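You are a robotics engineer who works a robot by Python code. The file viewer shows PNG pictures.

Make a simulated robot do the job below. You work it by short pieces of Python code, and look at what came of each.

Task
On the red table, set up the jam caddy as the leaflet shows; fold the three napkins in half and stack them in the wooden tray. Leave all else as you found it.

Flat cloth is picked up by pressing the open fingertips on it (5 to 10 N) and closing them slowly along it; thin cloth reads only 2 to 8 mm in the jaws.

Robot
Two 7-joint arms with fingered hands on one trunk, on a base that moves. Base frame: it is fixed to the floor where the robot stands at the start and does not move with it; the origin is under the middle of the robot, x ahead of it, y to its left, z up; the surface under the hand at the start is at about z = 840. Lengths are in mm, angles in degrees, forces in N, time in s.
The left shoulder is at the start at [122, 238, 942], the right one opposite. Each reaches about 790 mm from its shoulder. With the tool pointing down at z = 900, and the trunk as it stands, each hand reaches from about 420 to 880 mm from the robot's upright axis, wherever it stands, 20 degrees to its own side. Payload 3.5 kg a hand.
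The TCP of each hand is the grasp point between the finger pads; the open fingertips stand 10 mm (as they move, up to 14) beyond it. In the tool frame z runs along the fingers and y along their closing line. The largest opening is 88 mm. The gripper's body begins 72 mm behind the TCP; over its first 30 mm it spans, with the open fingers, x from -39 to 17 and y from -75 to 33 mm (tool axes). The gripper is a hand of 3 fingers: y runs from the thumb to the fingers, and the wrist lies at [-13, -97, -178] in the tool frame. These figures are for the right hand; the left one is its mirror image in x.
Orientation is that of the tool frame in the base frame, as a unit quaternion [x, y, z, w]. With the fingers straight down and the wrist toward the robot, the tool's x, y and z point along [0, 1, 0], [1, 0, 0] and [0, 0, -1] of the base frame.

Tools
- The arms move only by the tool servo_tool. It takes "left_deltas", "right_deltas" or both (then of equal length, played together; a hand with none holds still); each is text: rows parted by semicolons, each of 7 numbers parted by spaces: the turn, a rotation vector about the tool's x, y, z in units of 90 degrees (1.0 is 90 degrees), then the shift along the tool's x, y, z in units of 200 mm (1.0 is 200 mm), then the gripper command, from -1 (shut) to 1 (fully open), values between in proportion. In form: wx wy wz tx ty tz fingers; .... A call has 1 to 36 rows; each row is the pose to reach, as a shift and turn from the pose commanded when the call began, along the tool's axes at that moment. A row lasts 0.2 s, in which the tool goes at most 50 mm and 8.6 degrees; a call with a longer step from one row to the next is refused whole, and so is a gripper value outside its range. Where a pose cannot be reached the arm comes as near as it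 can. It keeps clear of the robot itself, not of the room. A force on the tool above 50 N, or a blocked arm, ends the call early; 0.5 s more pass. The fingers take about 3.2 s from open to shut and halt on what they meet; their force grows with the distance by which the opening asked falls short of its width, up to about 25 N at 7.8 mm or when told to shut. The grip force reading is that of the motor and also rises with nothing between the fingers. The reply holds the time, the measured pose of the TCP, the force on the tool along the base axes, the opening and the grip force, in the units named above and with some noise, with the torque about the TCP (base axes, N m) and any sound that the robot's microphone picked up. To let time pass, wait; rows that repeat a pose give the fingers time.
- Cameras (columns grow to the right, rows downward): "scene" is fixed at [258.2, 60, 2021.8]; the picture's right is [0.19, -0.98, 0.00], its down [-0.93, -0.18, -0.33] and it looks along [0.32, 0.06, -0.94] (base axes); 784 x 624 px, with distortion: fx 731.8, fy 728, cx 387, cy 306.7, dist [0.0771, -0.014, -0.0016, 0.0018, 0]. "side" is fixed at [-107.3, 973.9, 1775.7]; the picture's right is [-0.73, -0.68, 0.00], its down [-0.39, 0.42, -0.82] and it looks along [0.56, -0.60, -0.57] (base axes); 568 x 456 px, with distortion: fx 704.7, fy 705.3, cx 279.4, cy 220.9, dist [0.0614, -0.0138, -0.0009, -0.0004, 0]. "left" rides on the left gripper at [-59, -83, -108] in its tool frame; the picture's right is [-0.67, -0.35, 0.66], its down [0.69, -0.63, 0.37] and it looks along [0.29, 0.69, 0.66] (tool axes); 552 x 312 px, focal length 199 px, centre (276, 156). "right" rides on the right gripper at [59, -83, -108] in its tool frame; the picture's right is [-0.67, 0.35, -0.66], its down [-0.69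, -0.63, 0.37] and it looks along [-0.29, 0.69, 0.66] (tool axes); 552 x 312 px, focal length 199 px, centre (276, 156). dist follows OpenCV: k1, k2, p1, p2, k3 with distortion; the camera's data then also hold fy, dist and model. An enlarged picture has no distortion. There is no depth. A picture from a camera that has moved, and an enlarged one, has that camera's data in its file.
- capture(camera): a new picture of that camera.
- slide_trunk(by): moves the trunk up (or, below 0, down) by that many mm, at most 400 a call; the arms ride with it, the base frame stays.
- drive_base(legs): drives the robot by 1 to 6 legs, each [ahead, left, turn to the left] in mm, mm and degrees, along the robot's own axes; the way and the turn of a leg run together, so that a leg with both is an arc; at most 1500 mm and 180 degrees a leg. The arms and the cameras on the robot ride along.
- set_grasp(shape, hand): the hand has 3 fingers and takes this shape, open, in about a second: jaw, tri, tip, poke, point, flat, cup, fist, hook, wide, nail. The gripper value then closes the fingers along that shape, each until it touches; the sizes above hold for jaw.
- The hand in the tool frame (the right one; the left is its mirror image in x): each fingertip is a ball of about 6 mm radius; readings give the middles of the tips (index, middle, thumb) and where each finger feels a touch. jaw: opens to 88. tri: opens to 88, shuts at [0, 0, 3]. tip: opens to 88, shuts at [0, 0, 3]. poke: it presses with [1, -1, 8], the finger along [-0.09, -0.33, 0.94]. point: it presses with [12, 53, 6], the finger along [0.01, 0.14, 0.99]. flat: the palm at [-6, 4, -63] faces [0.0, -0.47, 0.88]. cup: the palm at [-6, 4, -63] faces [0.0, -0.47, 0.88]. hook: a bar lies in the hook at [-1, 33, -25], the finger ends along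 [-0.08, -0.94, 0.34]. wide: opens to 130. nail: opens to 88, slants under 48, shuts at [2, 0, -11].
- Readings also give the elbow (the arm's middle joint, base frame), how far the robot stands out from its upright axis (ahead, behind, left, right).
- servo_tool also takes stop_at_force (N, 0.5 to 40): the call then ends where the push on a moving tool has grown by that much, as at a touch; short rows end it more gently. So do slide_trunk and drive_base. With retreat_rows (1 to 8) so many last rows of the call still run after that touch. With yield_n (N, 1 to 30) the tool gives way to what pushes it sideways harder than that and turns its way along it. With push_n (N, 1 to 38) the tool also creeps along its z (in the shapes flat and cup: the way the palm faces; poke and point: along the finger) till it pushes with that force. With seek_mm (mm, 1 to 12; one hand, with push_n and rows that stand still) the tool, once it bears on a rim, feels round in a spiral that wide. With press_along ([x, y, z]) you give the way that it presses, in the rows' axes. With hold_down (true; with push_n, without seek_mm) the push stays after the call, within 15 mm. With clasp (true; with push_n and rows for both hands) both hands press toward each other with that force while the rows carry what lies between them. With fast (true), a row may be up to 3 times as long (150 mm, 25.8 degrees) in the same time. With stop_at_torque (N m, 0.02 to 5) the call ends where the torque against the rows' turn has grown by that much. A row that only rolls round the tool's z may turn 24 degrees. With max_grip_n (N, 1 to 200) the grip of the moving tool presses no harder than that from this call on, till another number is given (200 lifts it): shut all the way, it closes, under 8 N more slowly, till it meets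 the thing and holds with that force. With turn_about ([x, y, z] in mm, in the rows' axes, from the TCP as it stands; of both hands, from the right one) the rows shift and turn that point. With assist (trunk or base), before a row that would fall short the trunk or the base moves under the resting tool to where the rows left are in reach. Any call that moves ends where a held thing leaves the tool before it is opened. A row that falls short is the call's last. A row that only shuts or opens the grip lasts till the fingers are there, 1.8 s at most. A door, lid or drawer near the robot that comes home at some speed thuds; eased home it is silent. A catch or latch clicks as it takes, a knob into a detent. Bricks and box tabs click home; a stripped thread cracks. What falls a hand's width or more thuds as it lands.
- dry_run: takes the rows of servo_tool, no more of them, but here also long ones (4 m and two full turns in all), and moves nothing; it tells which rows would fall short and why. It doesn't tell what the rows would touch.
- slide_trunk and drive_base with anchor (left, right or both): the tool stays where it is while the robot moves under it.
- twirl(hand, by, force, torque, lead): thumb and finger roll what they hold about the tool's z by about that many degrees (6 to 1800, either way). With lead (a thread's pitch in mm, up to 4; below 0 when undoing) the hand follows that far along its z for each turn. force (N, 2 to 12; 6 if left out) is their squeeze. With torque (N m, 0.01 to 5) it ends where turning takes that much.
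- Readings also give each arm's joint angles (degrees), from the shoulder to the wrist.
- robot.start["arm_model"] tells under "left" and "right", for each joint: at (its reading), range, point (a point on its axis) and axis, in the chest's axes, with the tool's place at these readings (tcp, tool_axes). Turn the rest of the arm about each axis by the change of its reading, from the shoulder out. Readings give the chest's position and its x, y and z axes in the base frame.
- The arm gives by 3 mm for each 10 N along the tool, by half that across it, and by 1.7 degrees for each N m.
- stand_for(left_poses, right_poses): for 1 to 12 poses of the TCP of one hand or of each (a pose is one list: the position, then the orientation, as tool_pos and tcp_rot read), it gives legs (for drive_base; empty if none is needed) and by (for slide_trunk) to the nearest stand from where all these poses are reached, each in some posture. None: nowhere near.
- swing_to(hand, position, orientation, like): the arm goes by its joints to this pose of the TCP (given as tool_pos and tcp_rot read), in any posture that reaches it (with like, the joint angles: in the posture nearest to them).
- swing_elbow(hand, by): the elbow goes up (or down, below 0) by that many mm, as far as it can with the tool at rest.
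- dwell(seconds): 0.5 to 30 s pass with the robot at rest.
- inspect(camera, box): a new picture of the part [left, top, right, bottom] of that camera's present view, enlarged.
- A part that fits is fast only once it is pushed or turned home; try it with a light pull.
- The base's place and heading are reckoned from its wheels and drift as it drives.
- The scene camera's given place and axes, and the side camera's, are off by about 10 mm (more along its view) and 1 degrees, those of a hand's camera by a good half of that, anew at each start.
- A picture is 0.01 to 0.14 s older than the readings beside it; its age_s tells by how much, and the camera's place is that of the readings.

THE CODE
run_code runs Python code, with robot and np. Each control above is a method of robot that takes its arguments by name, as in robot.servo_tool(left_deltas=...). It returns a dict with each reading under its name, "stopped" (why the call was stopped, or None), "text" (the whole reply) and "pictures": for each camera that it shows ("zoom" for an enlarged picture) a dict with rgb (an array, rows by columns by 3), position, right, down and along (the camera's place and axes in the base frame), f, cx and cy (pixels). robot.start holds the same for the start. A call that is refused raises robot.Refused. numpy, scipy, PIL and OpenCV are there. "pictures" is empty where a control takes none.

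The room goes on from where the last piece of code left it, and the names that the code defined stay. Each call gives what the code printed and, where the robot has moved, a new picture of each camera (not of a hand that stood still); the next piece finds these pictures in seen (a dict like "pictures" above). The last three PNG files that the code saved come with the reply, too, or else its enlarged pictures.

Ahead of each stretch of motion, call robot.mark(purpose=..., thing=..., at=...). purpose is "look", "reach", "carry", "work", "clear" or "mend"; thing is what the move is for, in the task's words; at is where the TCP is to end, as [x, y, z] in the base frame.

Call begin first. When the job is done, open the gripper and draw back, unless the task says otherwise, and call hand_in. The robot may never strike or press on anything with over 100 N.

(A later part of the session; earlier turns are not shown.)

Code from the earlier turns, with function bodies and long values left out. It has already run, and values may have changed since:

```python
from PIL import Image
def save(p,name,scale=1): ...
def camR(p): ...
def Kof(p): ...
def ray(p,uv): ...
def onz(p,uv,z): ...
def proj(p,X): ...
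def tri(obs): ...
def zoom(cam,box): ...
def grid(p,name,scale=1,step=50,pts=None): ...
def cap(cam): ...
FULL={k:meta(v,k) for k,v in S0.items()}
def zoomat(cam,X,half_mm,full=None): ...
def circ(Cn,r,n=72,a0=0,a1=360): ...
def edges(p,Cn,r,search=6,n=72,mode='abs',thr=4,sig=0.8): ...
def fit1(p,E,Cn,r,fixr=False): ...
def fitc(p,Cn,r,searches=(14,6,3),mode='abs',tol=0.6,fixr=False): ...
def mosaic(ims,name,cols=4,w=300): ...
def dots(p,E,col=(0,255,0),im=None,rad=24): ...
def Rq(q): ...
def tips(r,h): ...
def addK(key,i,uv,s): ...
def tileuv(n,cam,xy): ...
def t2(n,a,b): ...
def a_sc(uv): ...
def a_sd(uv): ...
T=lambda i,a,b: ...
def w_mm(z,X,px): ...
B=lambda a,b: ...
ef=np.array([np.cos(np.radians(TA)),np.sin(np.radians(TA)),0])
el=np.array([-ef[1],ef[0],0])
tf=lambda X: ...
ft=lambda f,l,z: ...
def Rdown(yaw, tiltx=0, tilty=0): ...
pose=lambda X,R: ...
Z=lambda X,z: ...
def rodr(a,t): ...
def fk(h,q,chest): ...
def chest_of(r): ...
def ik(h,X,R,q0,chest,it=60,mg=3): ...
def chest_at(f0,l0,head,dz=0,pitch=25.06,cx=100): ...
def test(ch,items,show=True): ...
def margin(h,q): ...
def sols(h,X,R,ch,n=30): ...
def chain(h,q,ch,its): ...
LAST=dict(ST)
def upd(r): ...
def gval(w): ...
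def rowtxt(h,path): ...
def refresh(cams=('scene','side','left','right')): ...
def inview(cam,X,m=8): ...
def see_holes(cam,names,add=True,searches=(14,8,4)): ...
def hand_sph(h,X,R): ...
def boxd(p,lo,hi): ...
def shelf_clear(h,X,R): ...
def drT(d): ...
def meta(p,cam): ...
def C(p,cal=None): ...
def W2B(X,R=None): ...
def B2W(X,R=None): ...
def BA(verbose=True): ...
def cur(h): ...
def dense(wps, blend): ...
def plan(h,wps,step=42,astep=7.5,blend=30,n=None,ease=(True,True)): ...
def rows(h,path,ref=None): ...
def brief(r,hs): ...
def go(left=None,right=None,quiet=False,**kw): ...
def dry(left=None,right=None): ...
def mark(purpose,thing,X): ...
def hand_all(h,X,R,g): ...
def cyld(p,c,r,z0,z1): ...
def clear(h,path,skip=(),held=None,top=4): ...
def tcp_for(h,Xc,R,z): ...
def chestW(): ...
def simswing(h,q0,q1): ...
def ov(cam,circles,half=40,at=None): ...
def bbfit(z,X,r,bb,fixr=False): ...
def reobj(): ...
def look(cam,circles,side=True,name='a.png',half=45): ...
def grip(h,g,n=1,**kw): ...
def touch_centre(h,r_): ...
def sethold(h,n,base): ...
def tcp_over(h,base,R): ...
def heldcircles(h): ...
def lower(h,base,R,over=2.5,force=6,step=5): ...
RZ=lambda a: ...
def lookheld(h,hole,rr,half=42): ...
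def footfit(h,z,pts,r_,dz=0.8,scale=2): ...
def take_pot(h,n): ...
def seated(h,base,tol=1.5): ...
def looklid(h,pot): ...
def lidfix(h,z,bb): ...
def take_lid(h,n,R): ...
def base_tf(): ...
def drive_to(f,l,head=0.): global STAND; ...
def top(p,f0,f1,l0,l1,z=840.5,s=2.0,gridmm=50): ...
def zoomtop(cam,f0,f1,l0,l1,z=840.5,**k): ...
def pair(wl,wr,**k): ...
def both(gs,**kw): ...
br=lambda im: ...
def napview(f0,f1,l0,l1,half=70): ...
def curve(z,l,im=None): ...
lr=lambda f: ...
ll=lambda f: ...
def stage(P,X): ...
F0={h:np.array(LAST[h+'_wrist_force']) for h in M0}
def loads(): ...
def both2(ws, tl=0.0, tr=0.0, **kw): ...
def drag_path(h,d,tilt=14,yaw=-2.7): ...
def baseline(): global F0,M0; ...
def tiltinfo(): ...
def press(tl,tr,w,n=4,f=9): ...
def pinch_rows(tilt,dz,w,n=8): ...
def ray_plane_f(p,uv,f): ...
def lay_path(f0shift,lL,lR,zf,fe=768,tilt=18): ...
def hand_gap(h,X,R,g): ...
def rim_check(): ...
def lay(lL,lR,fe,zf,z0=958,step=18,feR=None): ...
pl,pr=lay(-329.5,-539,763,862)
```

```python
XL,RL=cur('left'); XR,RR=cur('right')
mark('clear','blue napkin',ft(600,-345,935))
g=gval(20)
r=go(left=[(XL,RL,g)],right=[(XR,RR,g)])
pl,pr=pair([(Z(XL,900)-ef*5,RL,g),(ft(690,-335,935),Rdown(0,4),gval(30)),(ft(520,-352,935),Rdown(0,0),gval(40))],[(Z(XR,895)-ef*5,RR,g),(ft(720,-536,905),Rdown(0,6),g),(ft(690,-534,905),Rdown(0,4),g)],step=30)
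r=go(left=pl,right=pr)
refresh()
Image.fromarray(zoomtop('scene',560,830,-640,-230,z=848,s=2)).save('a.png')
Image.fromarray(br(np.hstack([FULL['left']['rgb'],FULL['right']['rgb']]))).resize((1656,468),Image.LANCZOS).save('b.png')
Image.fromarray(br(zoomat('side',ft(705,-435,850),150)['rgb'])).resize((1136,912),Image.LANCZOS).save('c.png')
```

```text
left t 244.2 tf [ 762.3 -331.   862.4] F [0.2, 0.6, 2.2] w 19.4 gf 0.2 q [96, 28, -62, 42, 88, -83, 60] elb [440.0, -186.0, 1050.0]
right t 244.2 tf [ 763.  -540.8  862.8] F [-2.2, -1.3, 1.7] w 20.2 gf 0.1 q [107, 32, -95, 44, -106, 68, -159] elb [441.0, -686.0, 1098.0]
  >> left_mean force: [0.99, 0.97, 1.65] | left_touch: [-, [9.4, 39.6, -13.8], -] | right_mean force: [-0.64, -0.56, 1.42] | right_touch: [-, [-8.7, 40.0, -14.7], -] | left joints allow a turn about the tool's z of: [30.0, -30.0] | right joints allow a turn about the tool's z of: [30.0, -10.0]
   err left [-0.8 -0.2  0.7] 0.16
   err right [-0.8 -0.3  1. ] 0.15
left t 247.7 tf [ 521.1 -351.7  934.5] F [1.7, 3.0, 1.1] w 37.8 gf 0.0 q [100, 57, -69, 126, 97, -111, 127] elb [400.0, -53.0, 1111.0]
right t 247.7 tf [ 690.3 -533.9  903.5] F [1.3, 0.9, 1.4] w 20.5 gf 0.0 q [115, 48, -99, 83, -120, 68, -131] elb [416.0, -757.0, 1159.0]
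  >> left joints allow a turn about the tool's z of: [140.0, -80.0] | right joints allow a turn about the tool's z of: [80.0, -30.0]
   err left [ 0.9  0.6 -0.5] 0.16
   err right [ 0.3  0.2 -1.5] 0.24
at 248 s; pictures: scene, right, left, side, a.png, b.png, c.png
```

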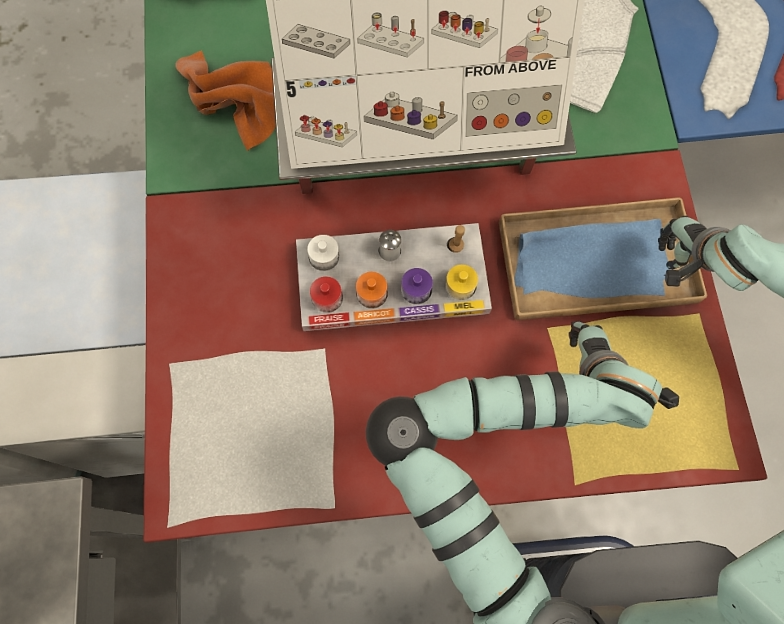

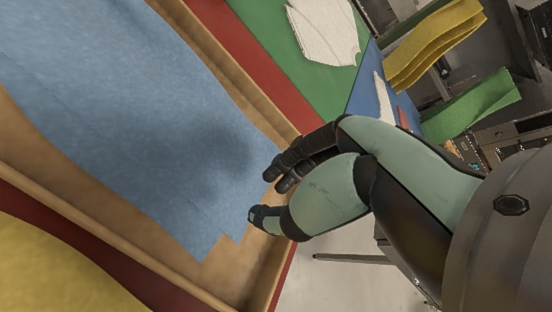

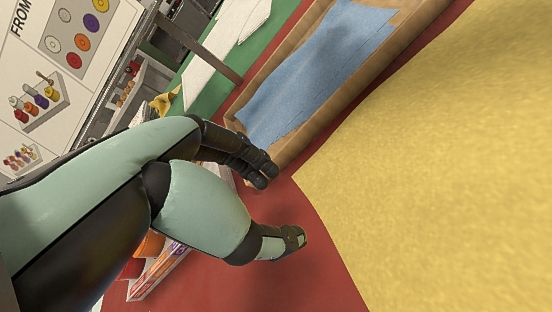

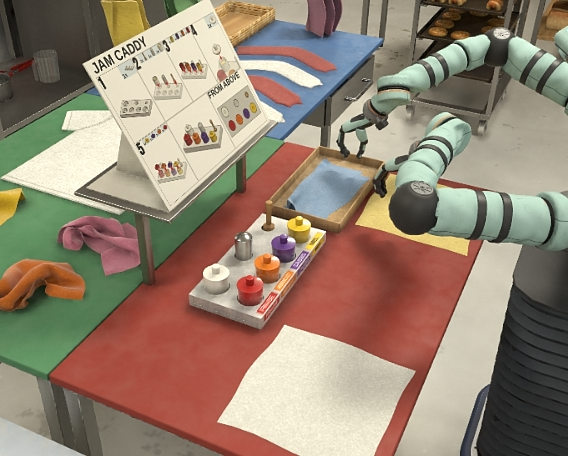

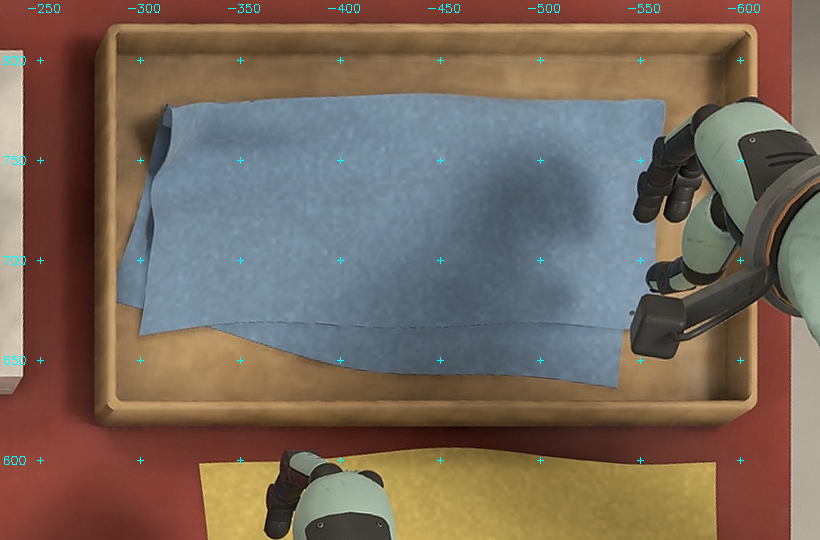

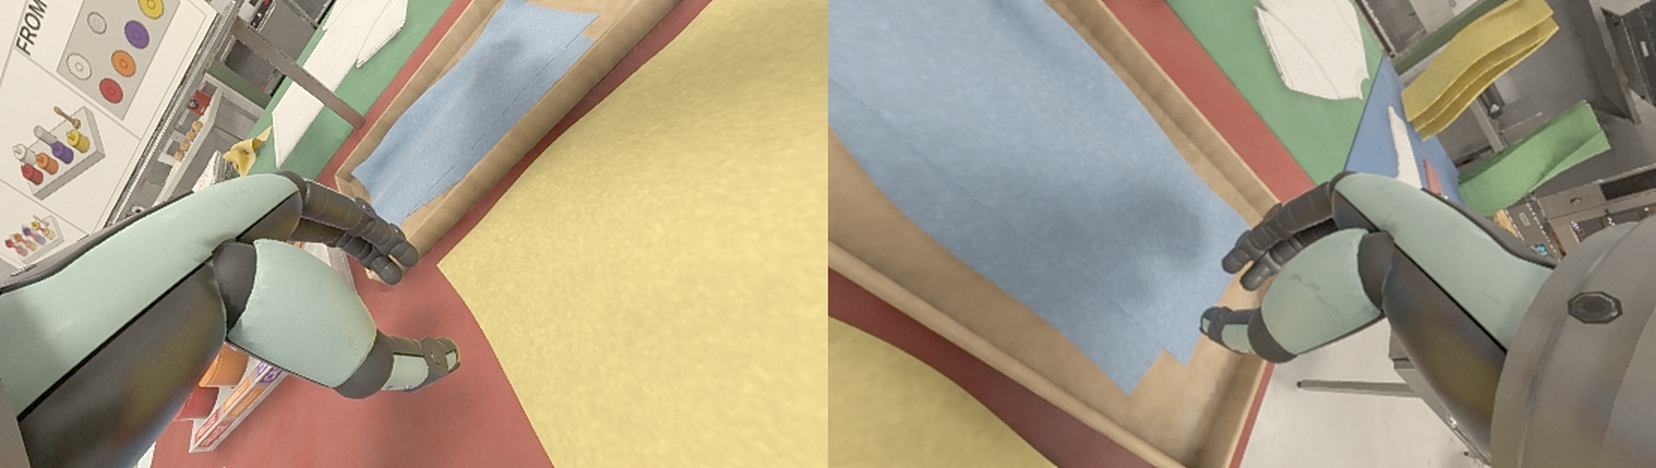

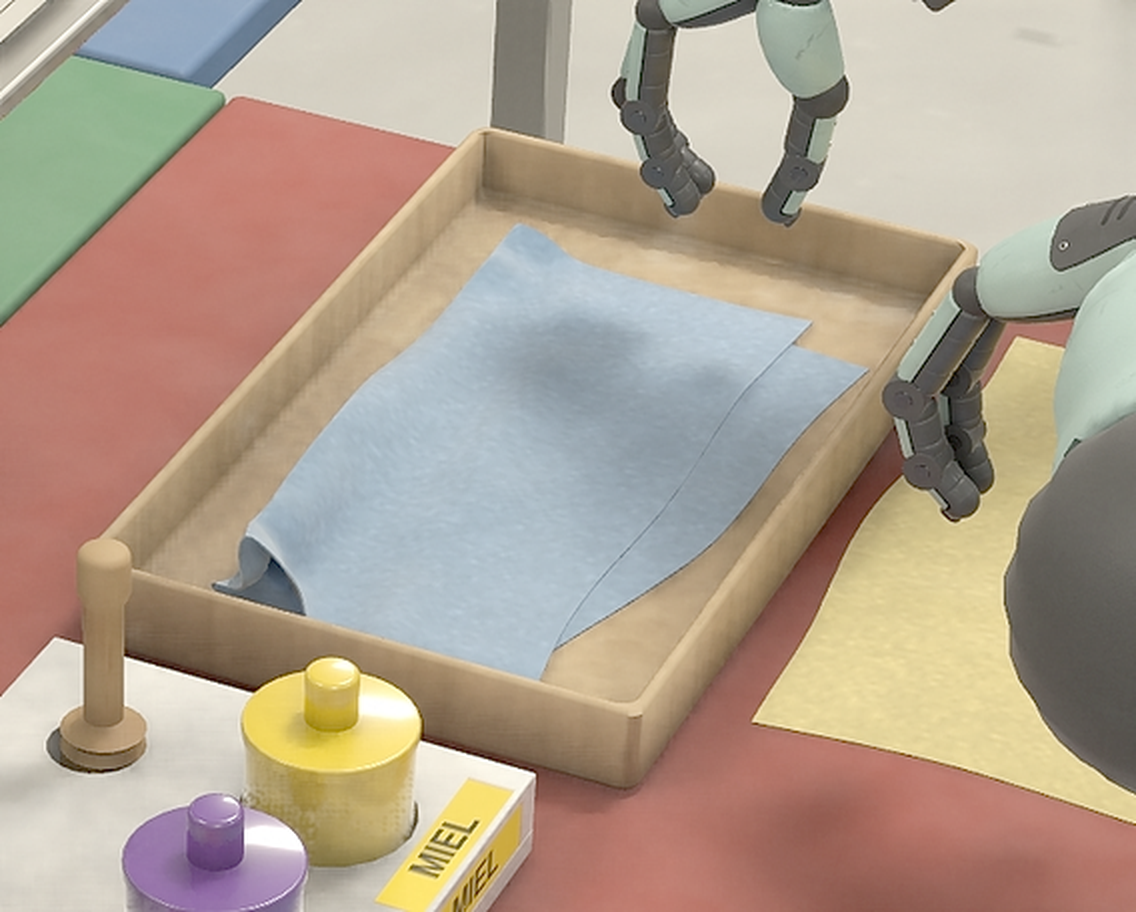

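```python
g=gval(20); R0_=Rdown(0,0)
A=ft(704,-524,858); mark('work','blue napkin',ft(678,-508,857))
pr=plan('right',[(Z(A,880),R0_,g),(Z(A,863),R0_,g)],step=20)
r=go(right=pr); baseline()
r=go(right=[(Z(A,861),R0_,g)]+[(Z(A,860),R0_,g)]*3,push_n=3)
tiltinfo(); loads()
```

```text
right t 249.0 tf [ 704.5 -523.7  863. ] F [0.7, -0.5, 2.0] w 20.5 gf 0.1 q [111, 45, -100, 81, -128, 63, -123] elb [425.0, -746.0, 1133.0]
  >> right joints allow a turn about the tool's z of: [80.0, -30.0]
   err right [0.4 0.4 0. ] 0.23
{'left': array([-0.1,  0.2, -0.1]), 'right': array([0.1, 0.2, 0. ])} [[-4.5, 24.8, 4.7], [9.0, 24.8, 4.0], [1.3, -27.0, 2.9]] [[4.8, 16.5, 3.6], [-8.7, 15.4, 3.3], [0.4, -17.1, 2.2]]
right t 250.1 tf [ 703.3 -524.3  860.5] F [1.1, 0.6, 1.8] w 20.5 gf 0.2 q [111, 44, -100, 82, -129, 63, -122] elb [425.0, -746.0, 1132.0]
  >> left_mean force: [1.4, 2.18, 0.95] | right_mean force: [0.59, -0.18, 2.08] | right joints allow a turn about the tool's z of: [80.0, -30.0]
   err right [-0.6 -0.5  0.5] 0.16
left tilt 0.16 roll 0.02 tip z [929.7 930.4 931.7] F [2.1 1.7 1. ] M [-0.01, 0.25, -0.05]
right tilt 0.02 roll -0.16 tip z [856.9 857.2 858.3] F [1.2 0.3 1.8] M [0.06, 0.25, -0.04]
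left dF [0. 0. 0.] dM [0.0, 0.0, 0.0] centre of push ahead of TCP -0.0
right dF [ 0.7  0.9 -0.2] dM [-0.09, 0.06, -0.05] centre of push ahead of TCP -116.1
at 250 s; pictures: scene, right, side
```

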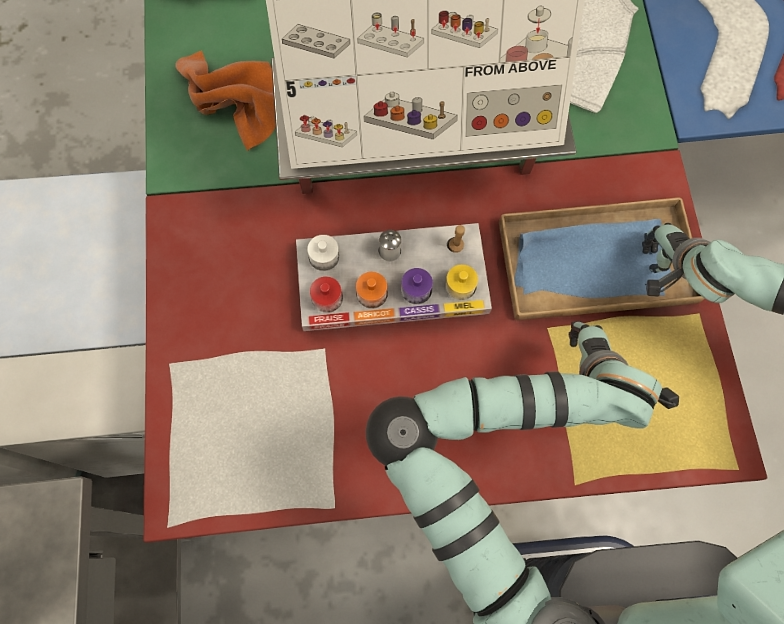

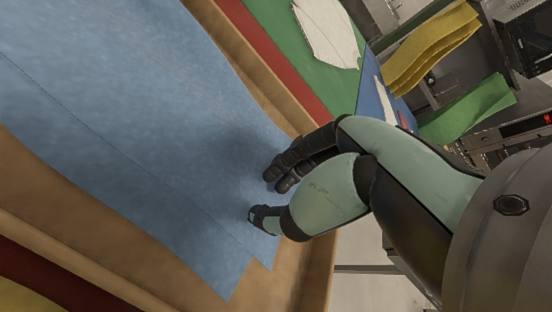

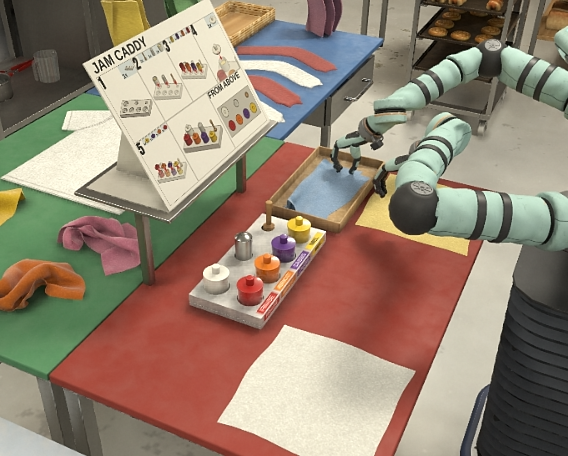

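```python
X,R=cur('right')
r=go(right=[(Z(X,858.5),R0_,g)]+[(Z(X,858),R0_,g)]*4,push_n=5)
tiltinfo(); loads()
if LAST['right_wrist_force'][2]-F0['right'][2]>1.5:
    X,R=cur('right'); d=-ef*26+el*14
    pr=[(X+d*a,Rdown(6*a,0),g) for a in (0.08,0.22,0.4,0.6,0.78,0.92,1.0)]
    r=go(right=pr); tiltinfo()
    refresh()
    Image.fromarray(zoomtop('scene',560,830,-640,-230,z=848,s=2)).save('a.png')
    Image.fromarray(br(zoomat('side',ft(705,-435,850),150)['rgb'])).resize((1136,912),Image.LANCZOS).save('c.png')
```

```text
right t 251.4 tf [ 703.7 -523.9  855.4] F [0.3, -0.4, 2.5] w 20.5 gf 0.0 q [110, 44, -100, 82, -129, 62, -122] elb [427.0, -745.0, 1129.0]
  >> left_mean force: [1.4, 2.17, 0.96] | right_mean force: [0.54, 0.61, 1.45] | right joints allow a turn about the tool's z of: [80.0, -30.0]
   err right [ 0.2  0.5 -2.6] 0.12
left tilt 0.16 roll 0.02 tip z [929.8 930.5 931.8] F [2.1 1.7 0.9] M [-0.01, 0.25, -0.05]
right tilt -0.07 roll -0.09 tip z [851.8 852.1 853.2] F [ 0.2 -0.5  2.5] M [0.06, 0.09, -0.02]
left dF [ 0.   0.  -0.1] dM [0.0, 0.0, 0.0] centre of push ahead of TCP -0.0
right dF [-0.4  0.2  0.5] dM [-0.09, -0.11, -0.03] centre of push ahead of TCP 219.1
at 251 s; pictures: scene, right, side
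```

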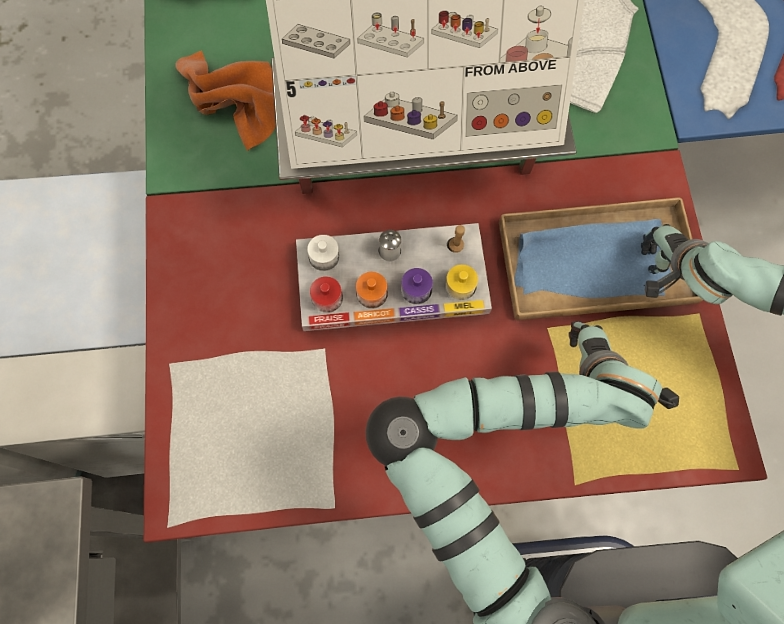

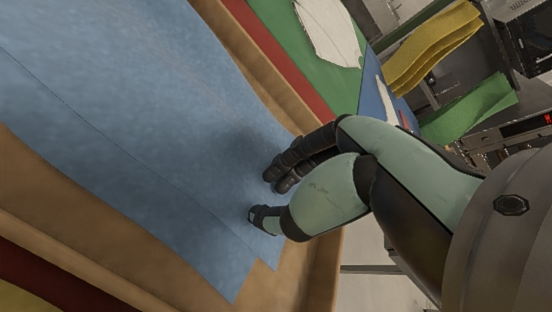

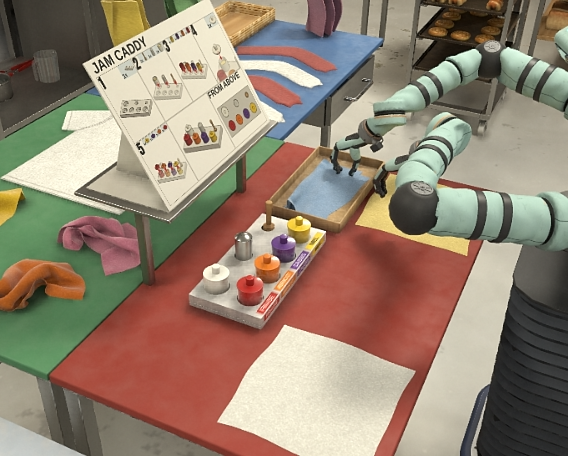

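```python
X,R=cur('right')
r=go(right=[(X-[0,0,0.5],R0_,g)]*3,push_n=5)
tiltinfo(); loads()
if LAST['right_wrist_force'][2]-F0['right'][2]>1.5:
    X,R=cur('right'); d=-ef*26+el*14
    pr=[(X+d*a,Rdown(6*a,0),g) for a in (0.08,0.22,0.4,0.6,0.78,0.92,1.0)]
    r=go(right=pr); tiltinfo()
    refresh()
    Image.fromarray(zoomtop('scene',560,830,-640,-230,z=848,s=2)).save('a.png')
    Image.fromarray(br(zoomat('side',ft(705,-435,850),150)['rgb'])).resize((1136,912),Image.LANCZOS).save('c.png')
```

```text
right t 252.6 tf [ 703.3 -524.2  855.6] F [0.4, 0.2, 5.2] w 17.6 gf 0.0 q [110, 44, -100, 82, -129, 62, -122] elb [427.0, -745.0, 1129.0]
  >> left_mean force: [1.39, 2.16, 0.93] | right_mean force: [0.55, 0.21, 4.92] | right joints allow a turn about the tool's z of: [80.0, -30.0]
   err right [-0.2 -0.4  0.7] 0.16
left tilt 0.09 roll -0.07 tip z [929.9 930.5 931.7] F [1.9 1.6 0.9] M [-0.0, 0.23, -0.05]
right tilt 0.02 roll -0.16 tip z [851.9 852.3 853.2] F [0.4 0.1 5.2] M [0.15, 0.22, -0.02]
left dF [-0.2 -0.  -0.1] dM [0.0, -0.02, 0.0] centre of push ahead of TCP 44.1
right dF [-0.1  0.8  3.2] dM [0.01, 0.02, -0.03] centre of push ahead of TCP -6.0
right t 254.6 tf [ 677.8 -510.6  855.4] F [2.1, -0.5, 5.1] w 19.1 gf 0.0 q [111, 46, -100, 89, -131, 61, -121] elb [423.0, -755.0, 1134.0]
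  >> right joints allow a turn about the tool's z of: [90.0, -30.0]
   err right [ 0.6 -0.2 -0.2] 0.34
left tilt 0.09 roll -0.07 tip z [930.  930.6 931.8] F [2.  1.7 0.9] M [-0.01, 0.24, -0.05]
right tilt -0.16 roll -0.03 tip z [851.7 852.1 853. ] F [ 1.9 -1.1  5.1] M [0.24, 0.23, 0.16]
at 255 s; pictures: scene, right, side, a.png, c.png
```

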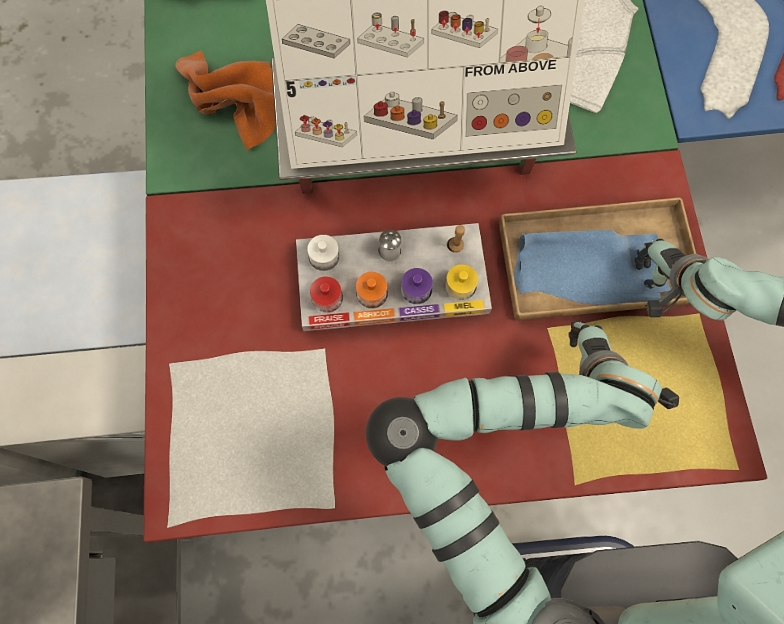

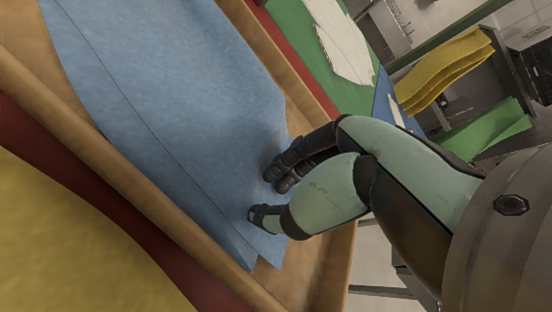

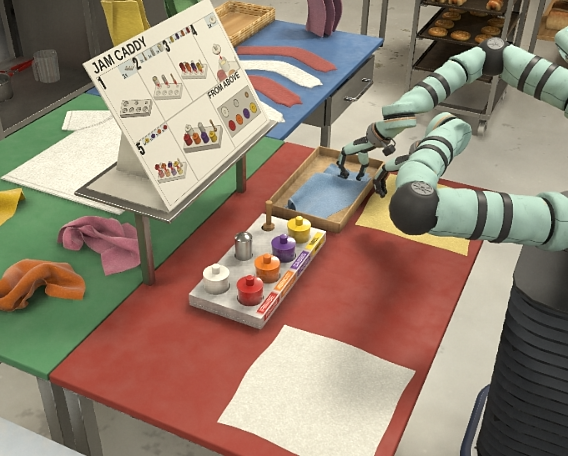

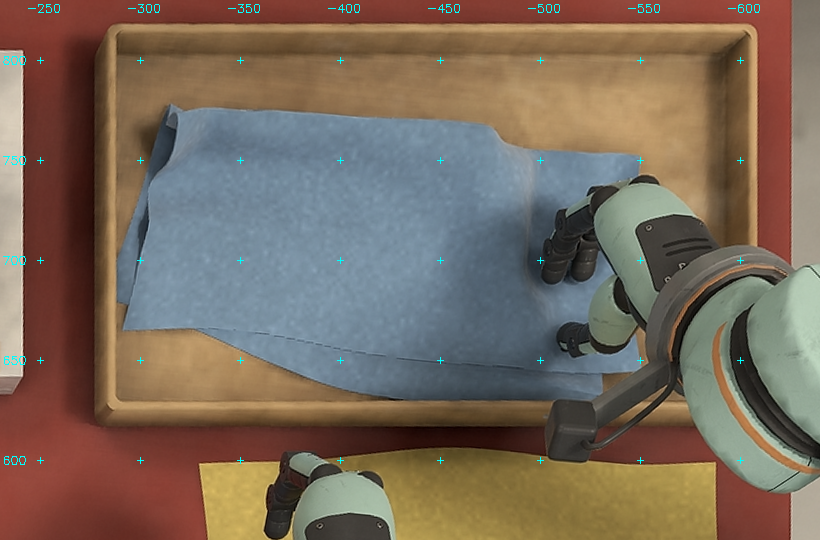

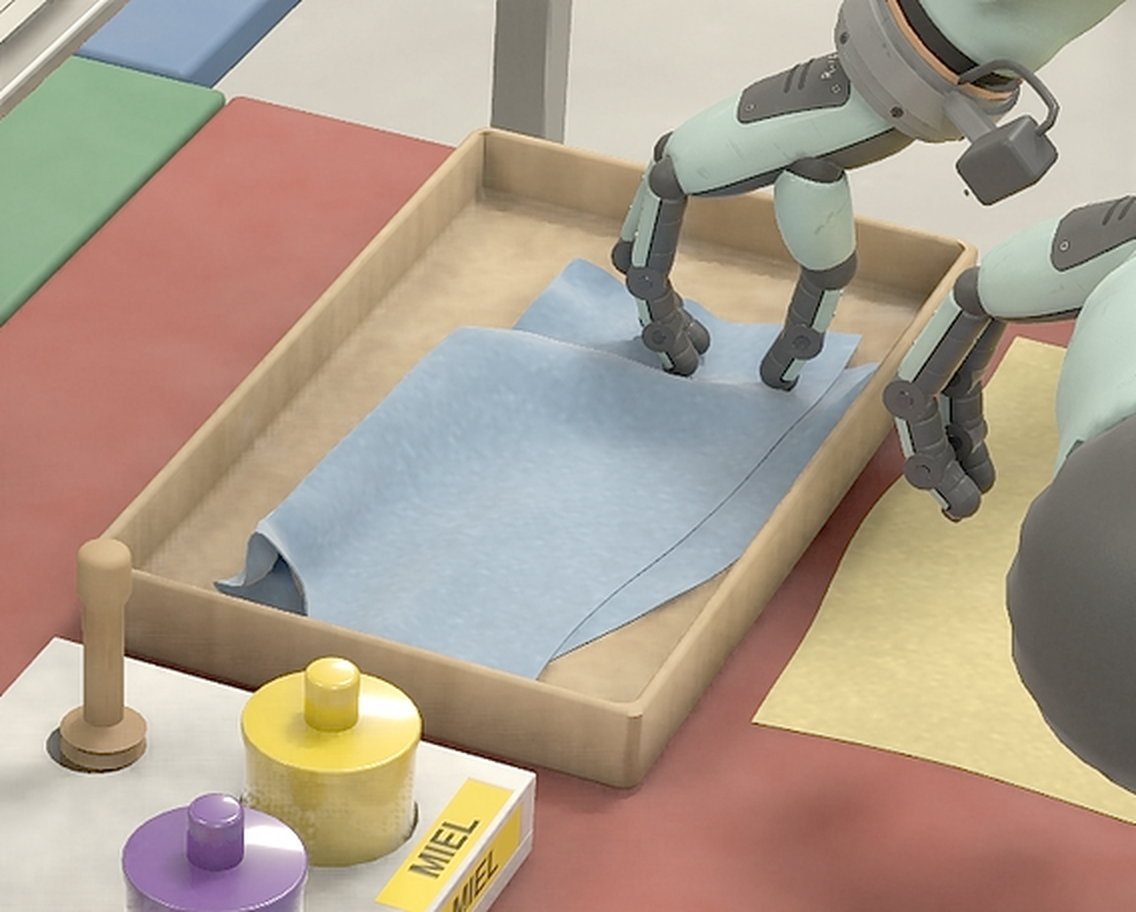

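```python
X,R=cur('right'); mark('mend','blue napkin',ft(712,-528,855.5))
B=ft(706,-332,855.5); gL=gval(20)
pl=plan('left',[(ft(640,-338,915),Rdown(0,0),gL),(Z(B,890),Rdown(0,0),gL),(Z(B,860),Rdown(0,0),gL)],step=28)
n=len(pl); d=ft(712,-528,X[2])-X
pr=[(X+d*a,Rdown(6-7*a,0),g) for a in (lambda t:t*t*(3-2*t))(np.arange(1,n+1)/n)]
r=go(left=pl,right=pr); baseline()
r=go(left=[(Z(B,857),Rdown(0,0),gL)]+[(Z(B,855.5),Rdown(0,0),gL)]*4,push_n=5)
tiltinfo(); loads()
def trayview(z=848):
    refresh()
    Image.fromarray(zoomtop('scene',560,830,-640,-230,z=z,s=2)).save('a.png')
    Image.fromarray(br(np.hstack([FULL['left']['rgb'],FULL['right']['rgb']]))).resize((1656,468),Image.LANCZOS).save('b.png')
    Image.fromarray(br(zoomat('side',ft(705,-435,850),150)['rgb'])).resize((1136,912),Image.LANCZOS).save('c.png')
trayview()
```

```text
left t 257.2 tf [ 705.9 -331.7  859.9] F [1.0, 1.9, 1.5] w 18.4 gf 0.0 q [88, 42, -65, 81, 76, -85, 85] elb [421.0, -99.0, 1035.0]
right t 257.2 tf [ 710.9 -527.5  855.1] F [-2.0, 1.0, 4.9] w 19.8 gf 0.0 q [110, 44, -100, 79, -128, 62, -123] elb [427.0, -743.0, 1127.0]
  >> left joints allow a turn about the tool's z of: [90.0, -80.0] | right joints allow a turn about the tool's z of: [70.0, -30.0]
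   err left [-0.2  0.3 -0.1] 0.22
   err right [-1.2  0.2 -0.3] 0.44
{'left': array([-0.1,  0.2,  0. ]), 'right': array([-0.1, -0.2, -0.1])} [[-5.2, 15.9, 2.9], [8.6, 15.5, 4.3], [-0.6, -16.0, 3.5]] [[4.3, 16.0, 3.7], [-11.1, 16.6, 3.3], [-0.1, -16.6, 1.3]]
left t 258.9 tf [ 705.9 -332.4  855.8] F [0.9, 0.3, 4.5] w 19.8 gf 0.1 q [88, 42, -65, 81, 75, -85, 85] elb [422.0, -101.0, 1032.0]
  >> left_mean force: [1.46, 0.83, 3.99] | right_mean force: [-0.59, 1.0, 4.93] | left joints allow a turn about the tool's z of: [90.0, -80.0]
   err left [ 0.  -0.4  0.3] 0.22
left tilt 0.16 roll 0.02 tip z [852.3 852.8 852.4] F [0.9 0.  4.5] M [-0.0, 0.16, 0.13]
right tilt 0.07 roll 0.09 tip z [851.9 852.8 852.3] F [-0.8  1.   5.7] M [-0.08, -0.07, -0.08]
left dF [-0.6 -1.5  3. ] dM [0.05, -0.04, 0.12] centre of push ahead of TCP 12.3
right dF [ 0.8 -0.6  0.8] dM [0.06, 0.15, 0.04] centre of push ahead of TCP -187.5
at 259 s; pictures: scene, right, left, side, a.png, b.png, c.png
```

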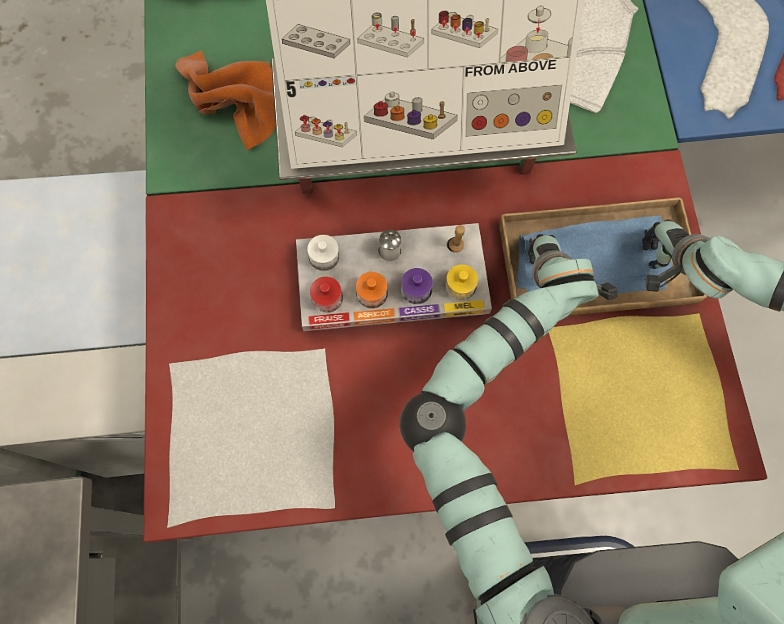

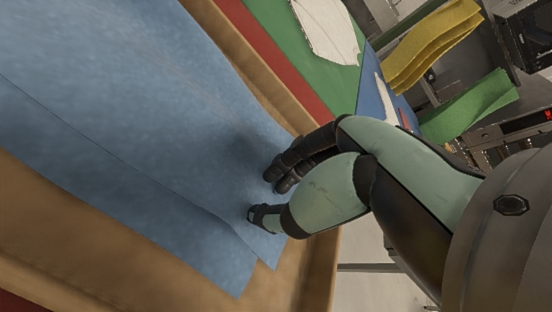

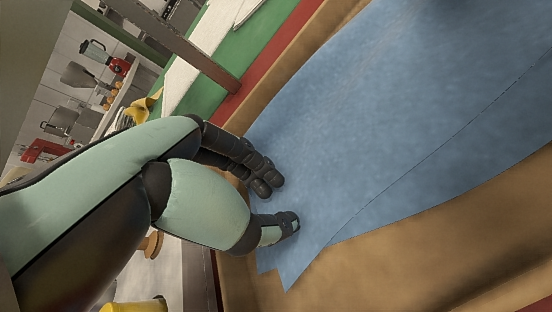

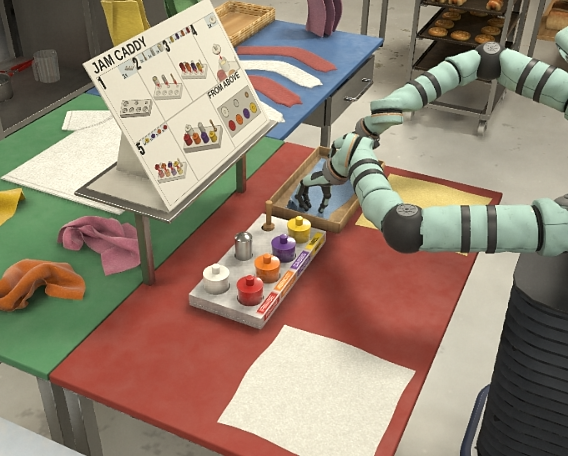

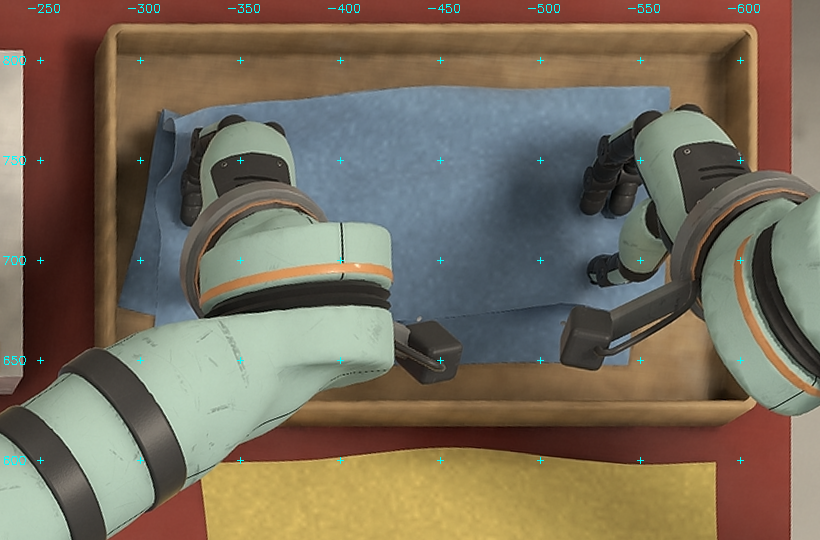

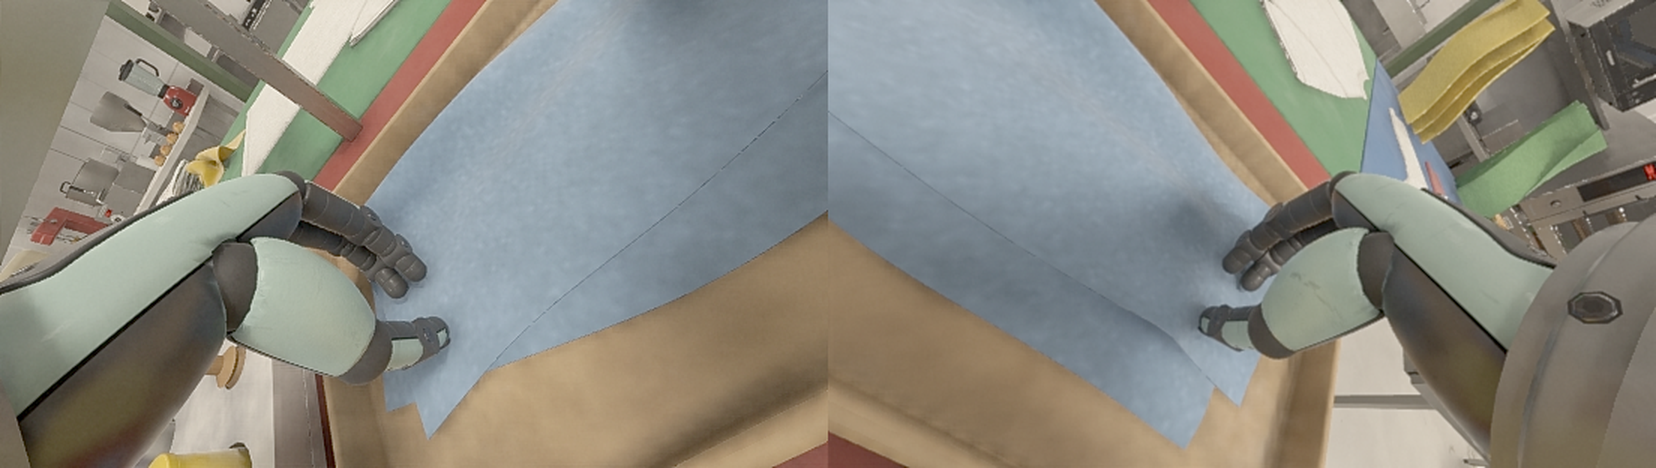

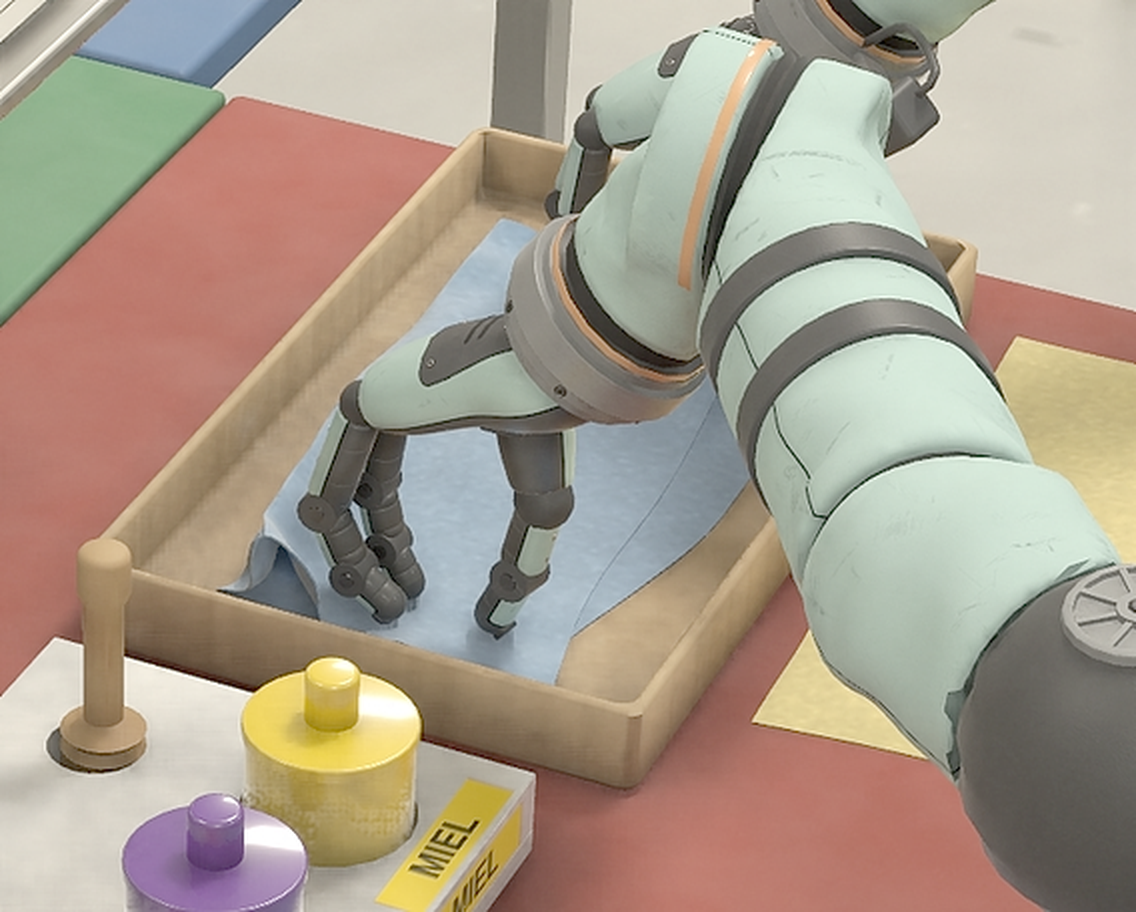

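```python
XL,RL=cur('left'); XR,RR=cur('right'); mark('work','blue napkin',XL-ef*20)
aa=(0.1,0.28,0.5,0.72,0.9,1.0)
r=go(left=[(XL-ef*20*a+el*1*a,Rdown(4.5*a,0),gL) for a in aa],right=[(XR,Rdown(-1+4.5*a,0),g) for a in aa])
trayview()
```

```text
left t 260.7 tf [ 687.  -331.3  855.8] F [2.9, 3.0, 4.8] w 19.1 gf 0.1 q [88, 44, -66, 87, 75, -91, 96] elb [418.0, -92.0, 1033.0]
right t 260.7 tf [ 711.8 -528.   854.1] F [0.6, 0.6, 2.4] w 14.8 gf 2.6 q [109, 44, -100, 79, -126, 59, -127] elb [427.0, -749.0, 1125.0]
  >> left joints allow a turn about the tool's z of: [110.0, -90.0] | right joints allow a turn about the tool's z of: [80.0, -30.0]
   err left [1.  0.4 0. ] 0.49
   err right [ 0.3 -0.2 -1.5] 0.32
at 261 s; pictures: scene, right, left, side, a.png, b.png, c.png
```

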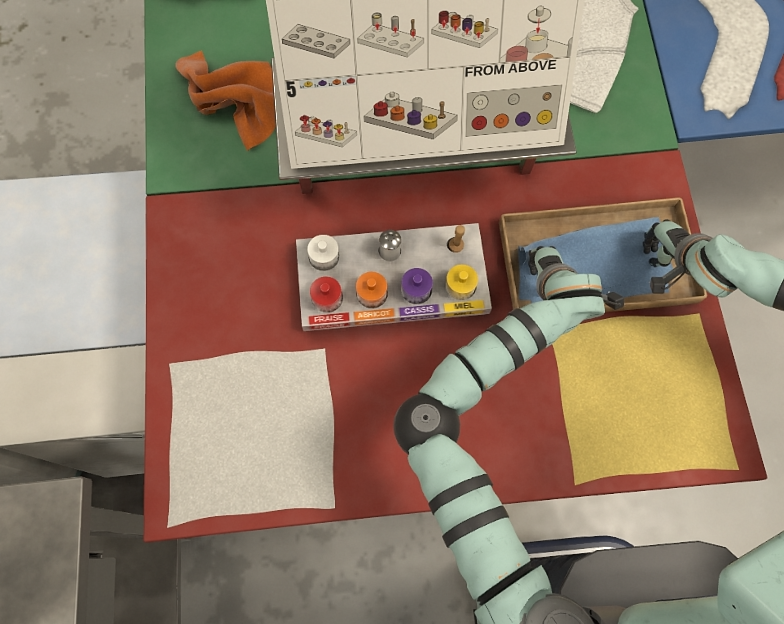

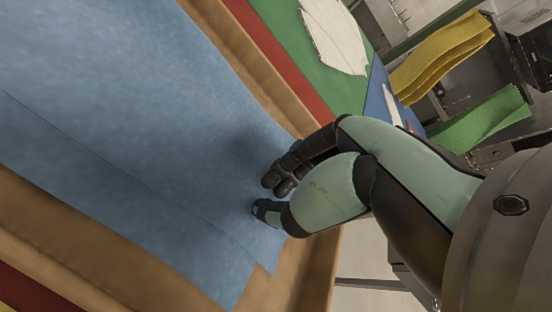

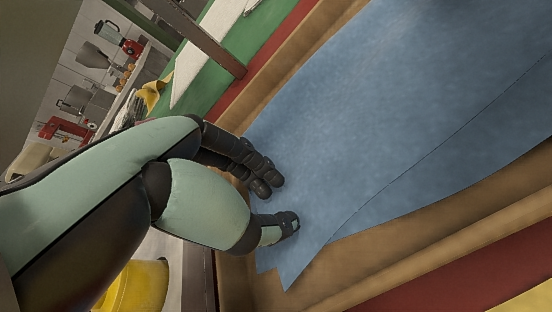

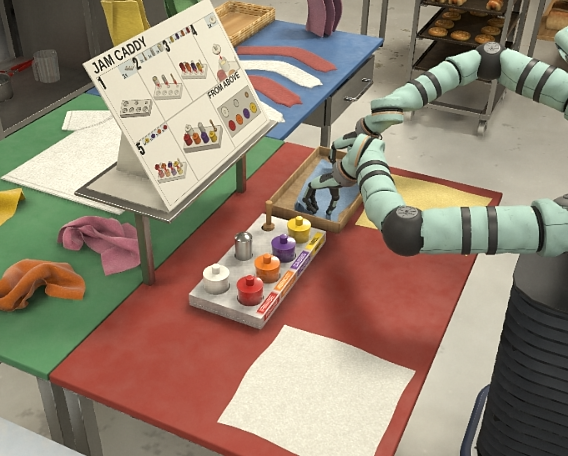

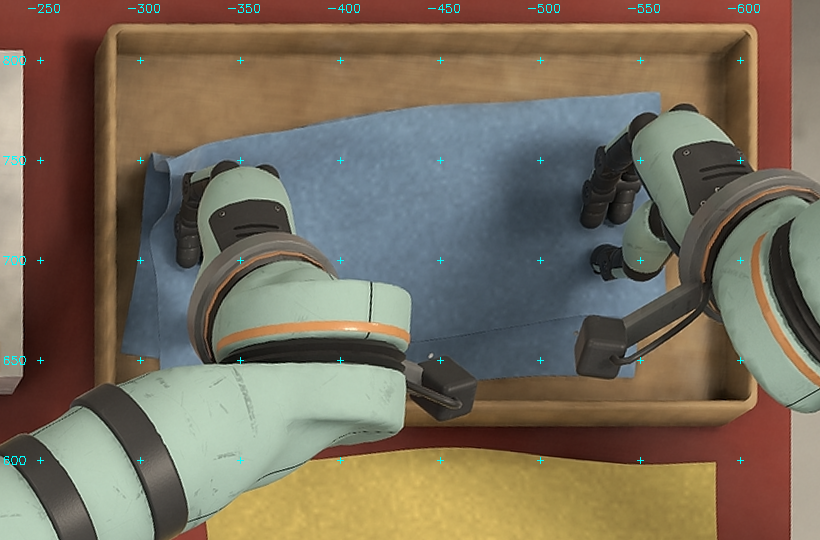

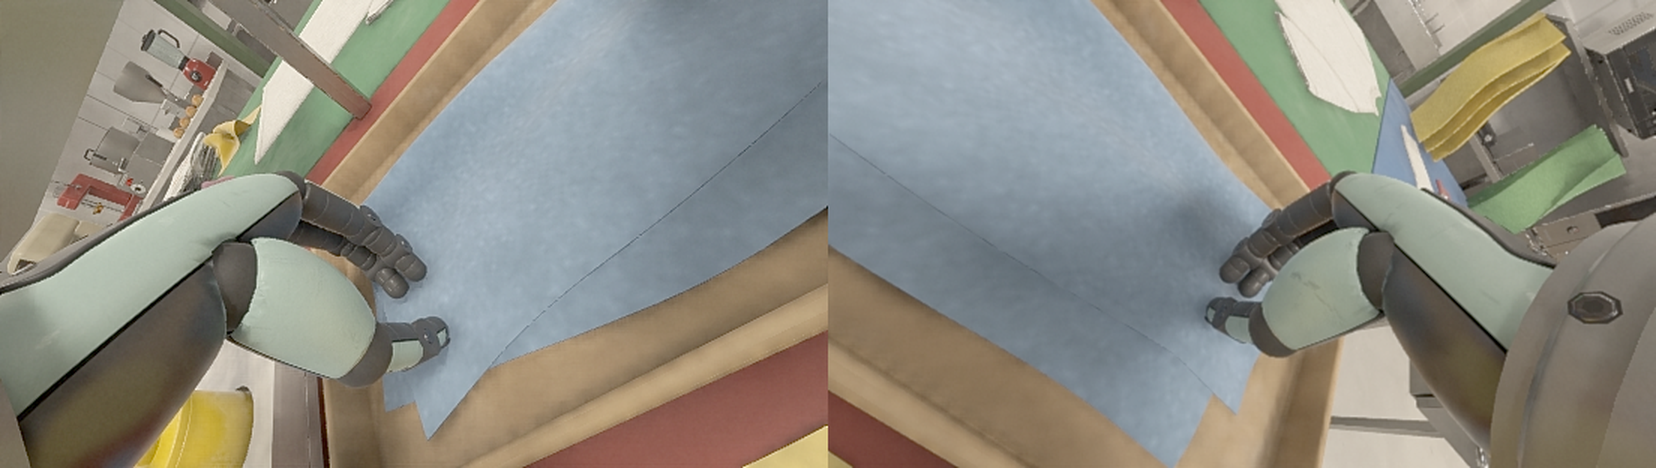

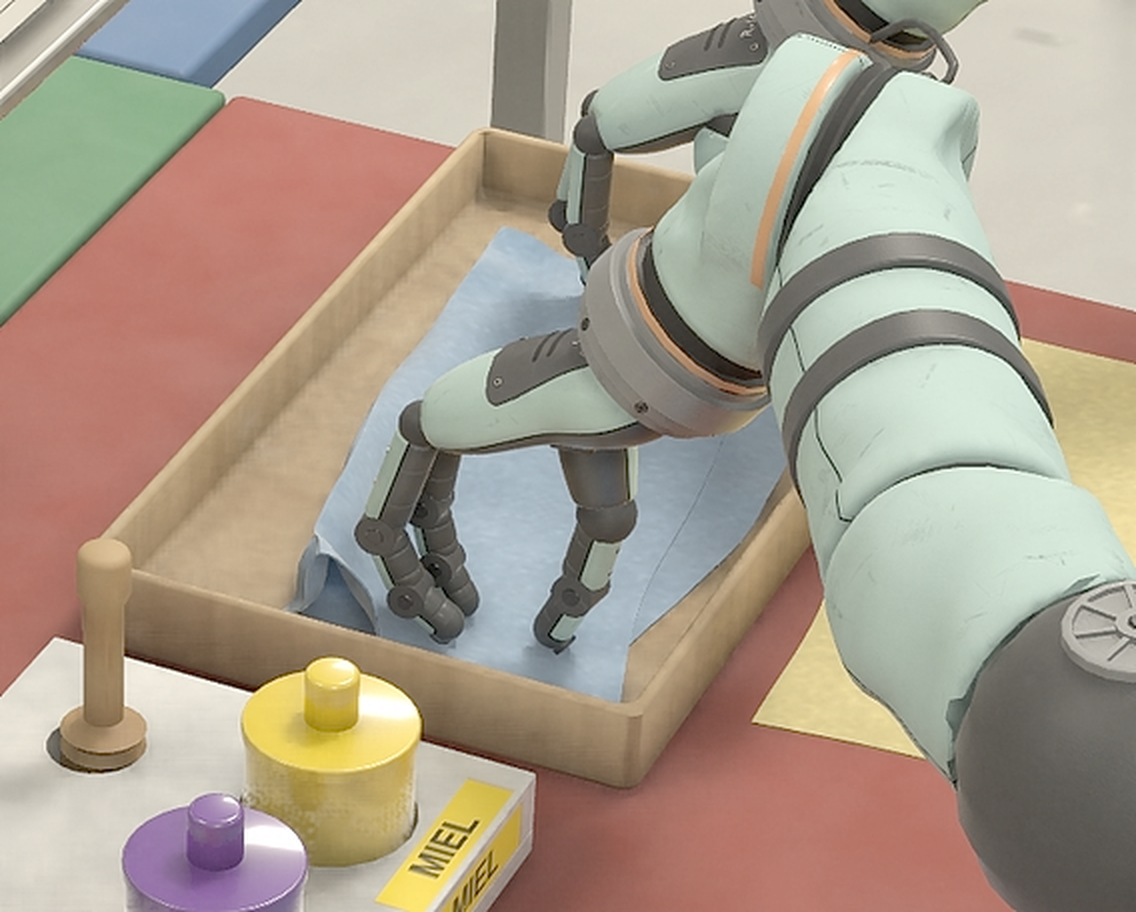

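```python
a=top(C(FULL['right']),620,760,-600,-460,847,s=5); b=top(C(FULL['left']),620,790,-420,-280,847,s=4)
Image.fromarray(br(a)).save('a.png'); Image.fromarray(br(b)).save('b.png')
print(tf(onz(C(FULL['right']),(272,277),847)),tf(onz(C(FULL['right']),(256,264),847)),tf(onz(C(FULL['right']),(232,311),846)))
print(tf(onz(C(FULL['left']),(286,292),847)),tf(onz(C(FULL['left']),(258,273),846)))
print(LAST['right_fingertips'])
```

```text
[ 671.8 -563.4  847. ] [ 671.4 -548.1  847. ] [ 644.7 -547.8  846. ]
[ 637.8 -310.4  847. ] [ 655.9 -290.9  846. ]
[[4.5, 9.0, 2.1], [-8.9, 10.6, 2.1], [1.0, -8.8, 1.3]]
at 261 s; pictures: a.png, b.png
```

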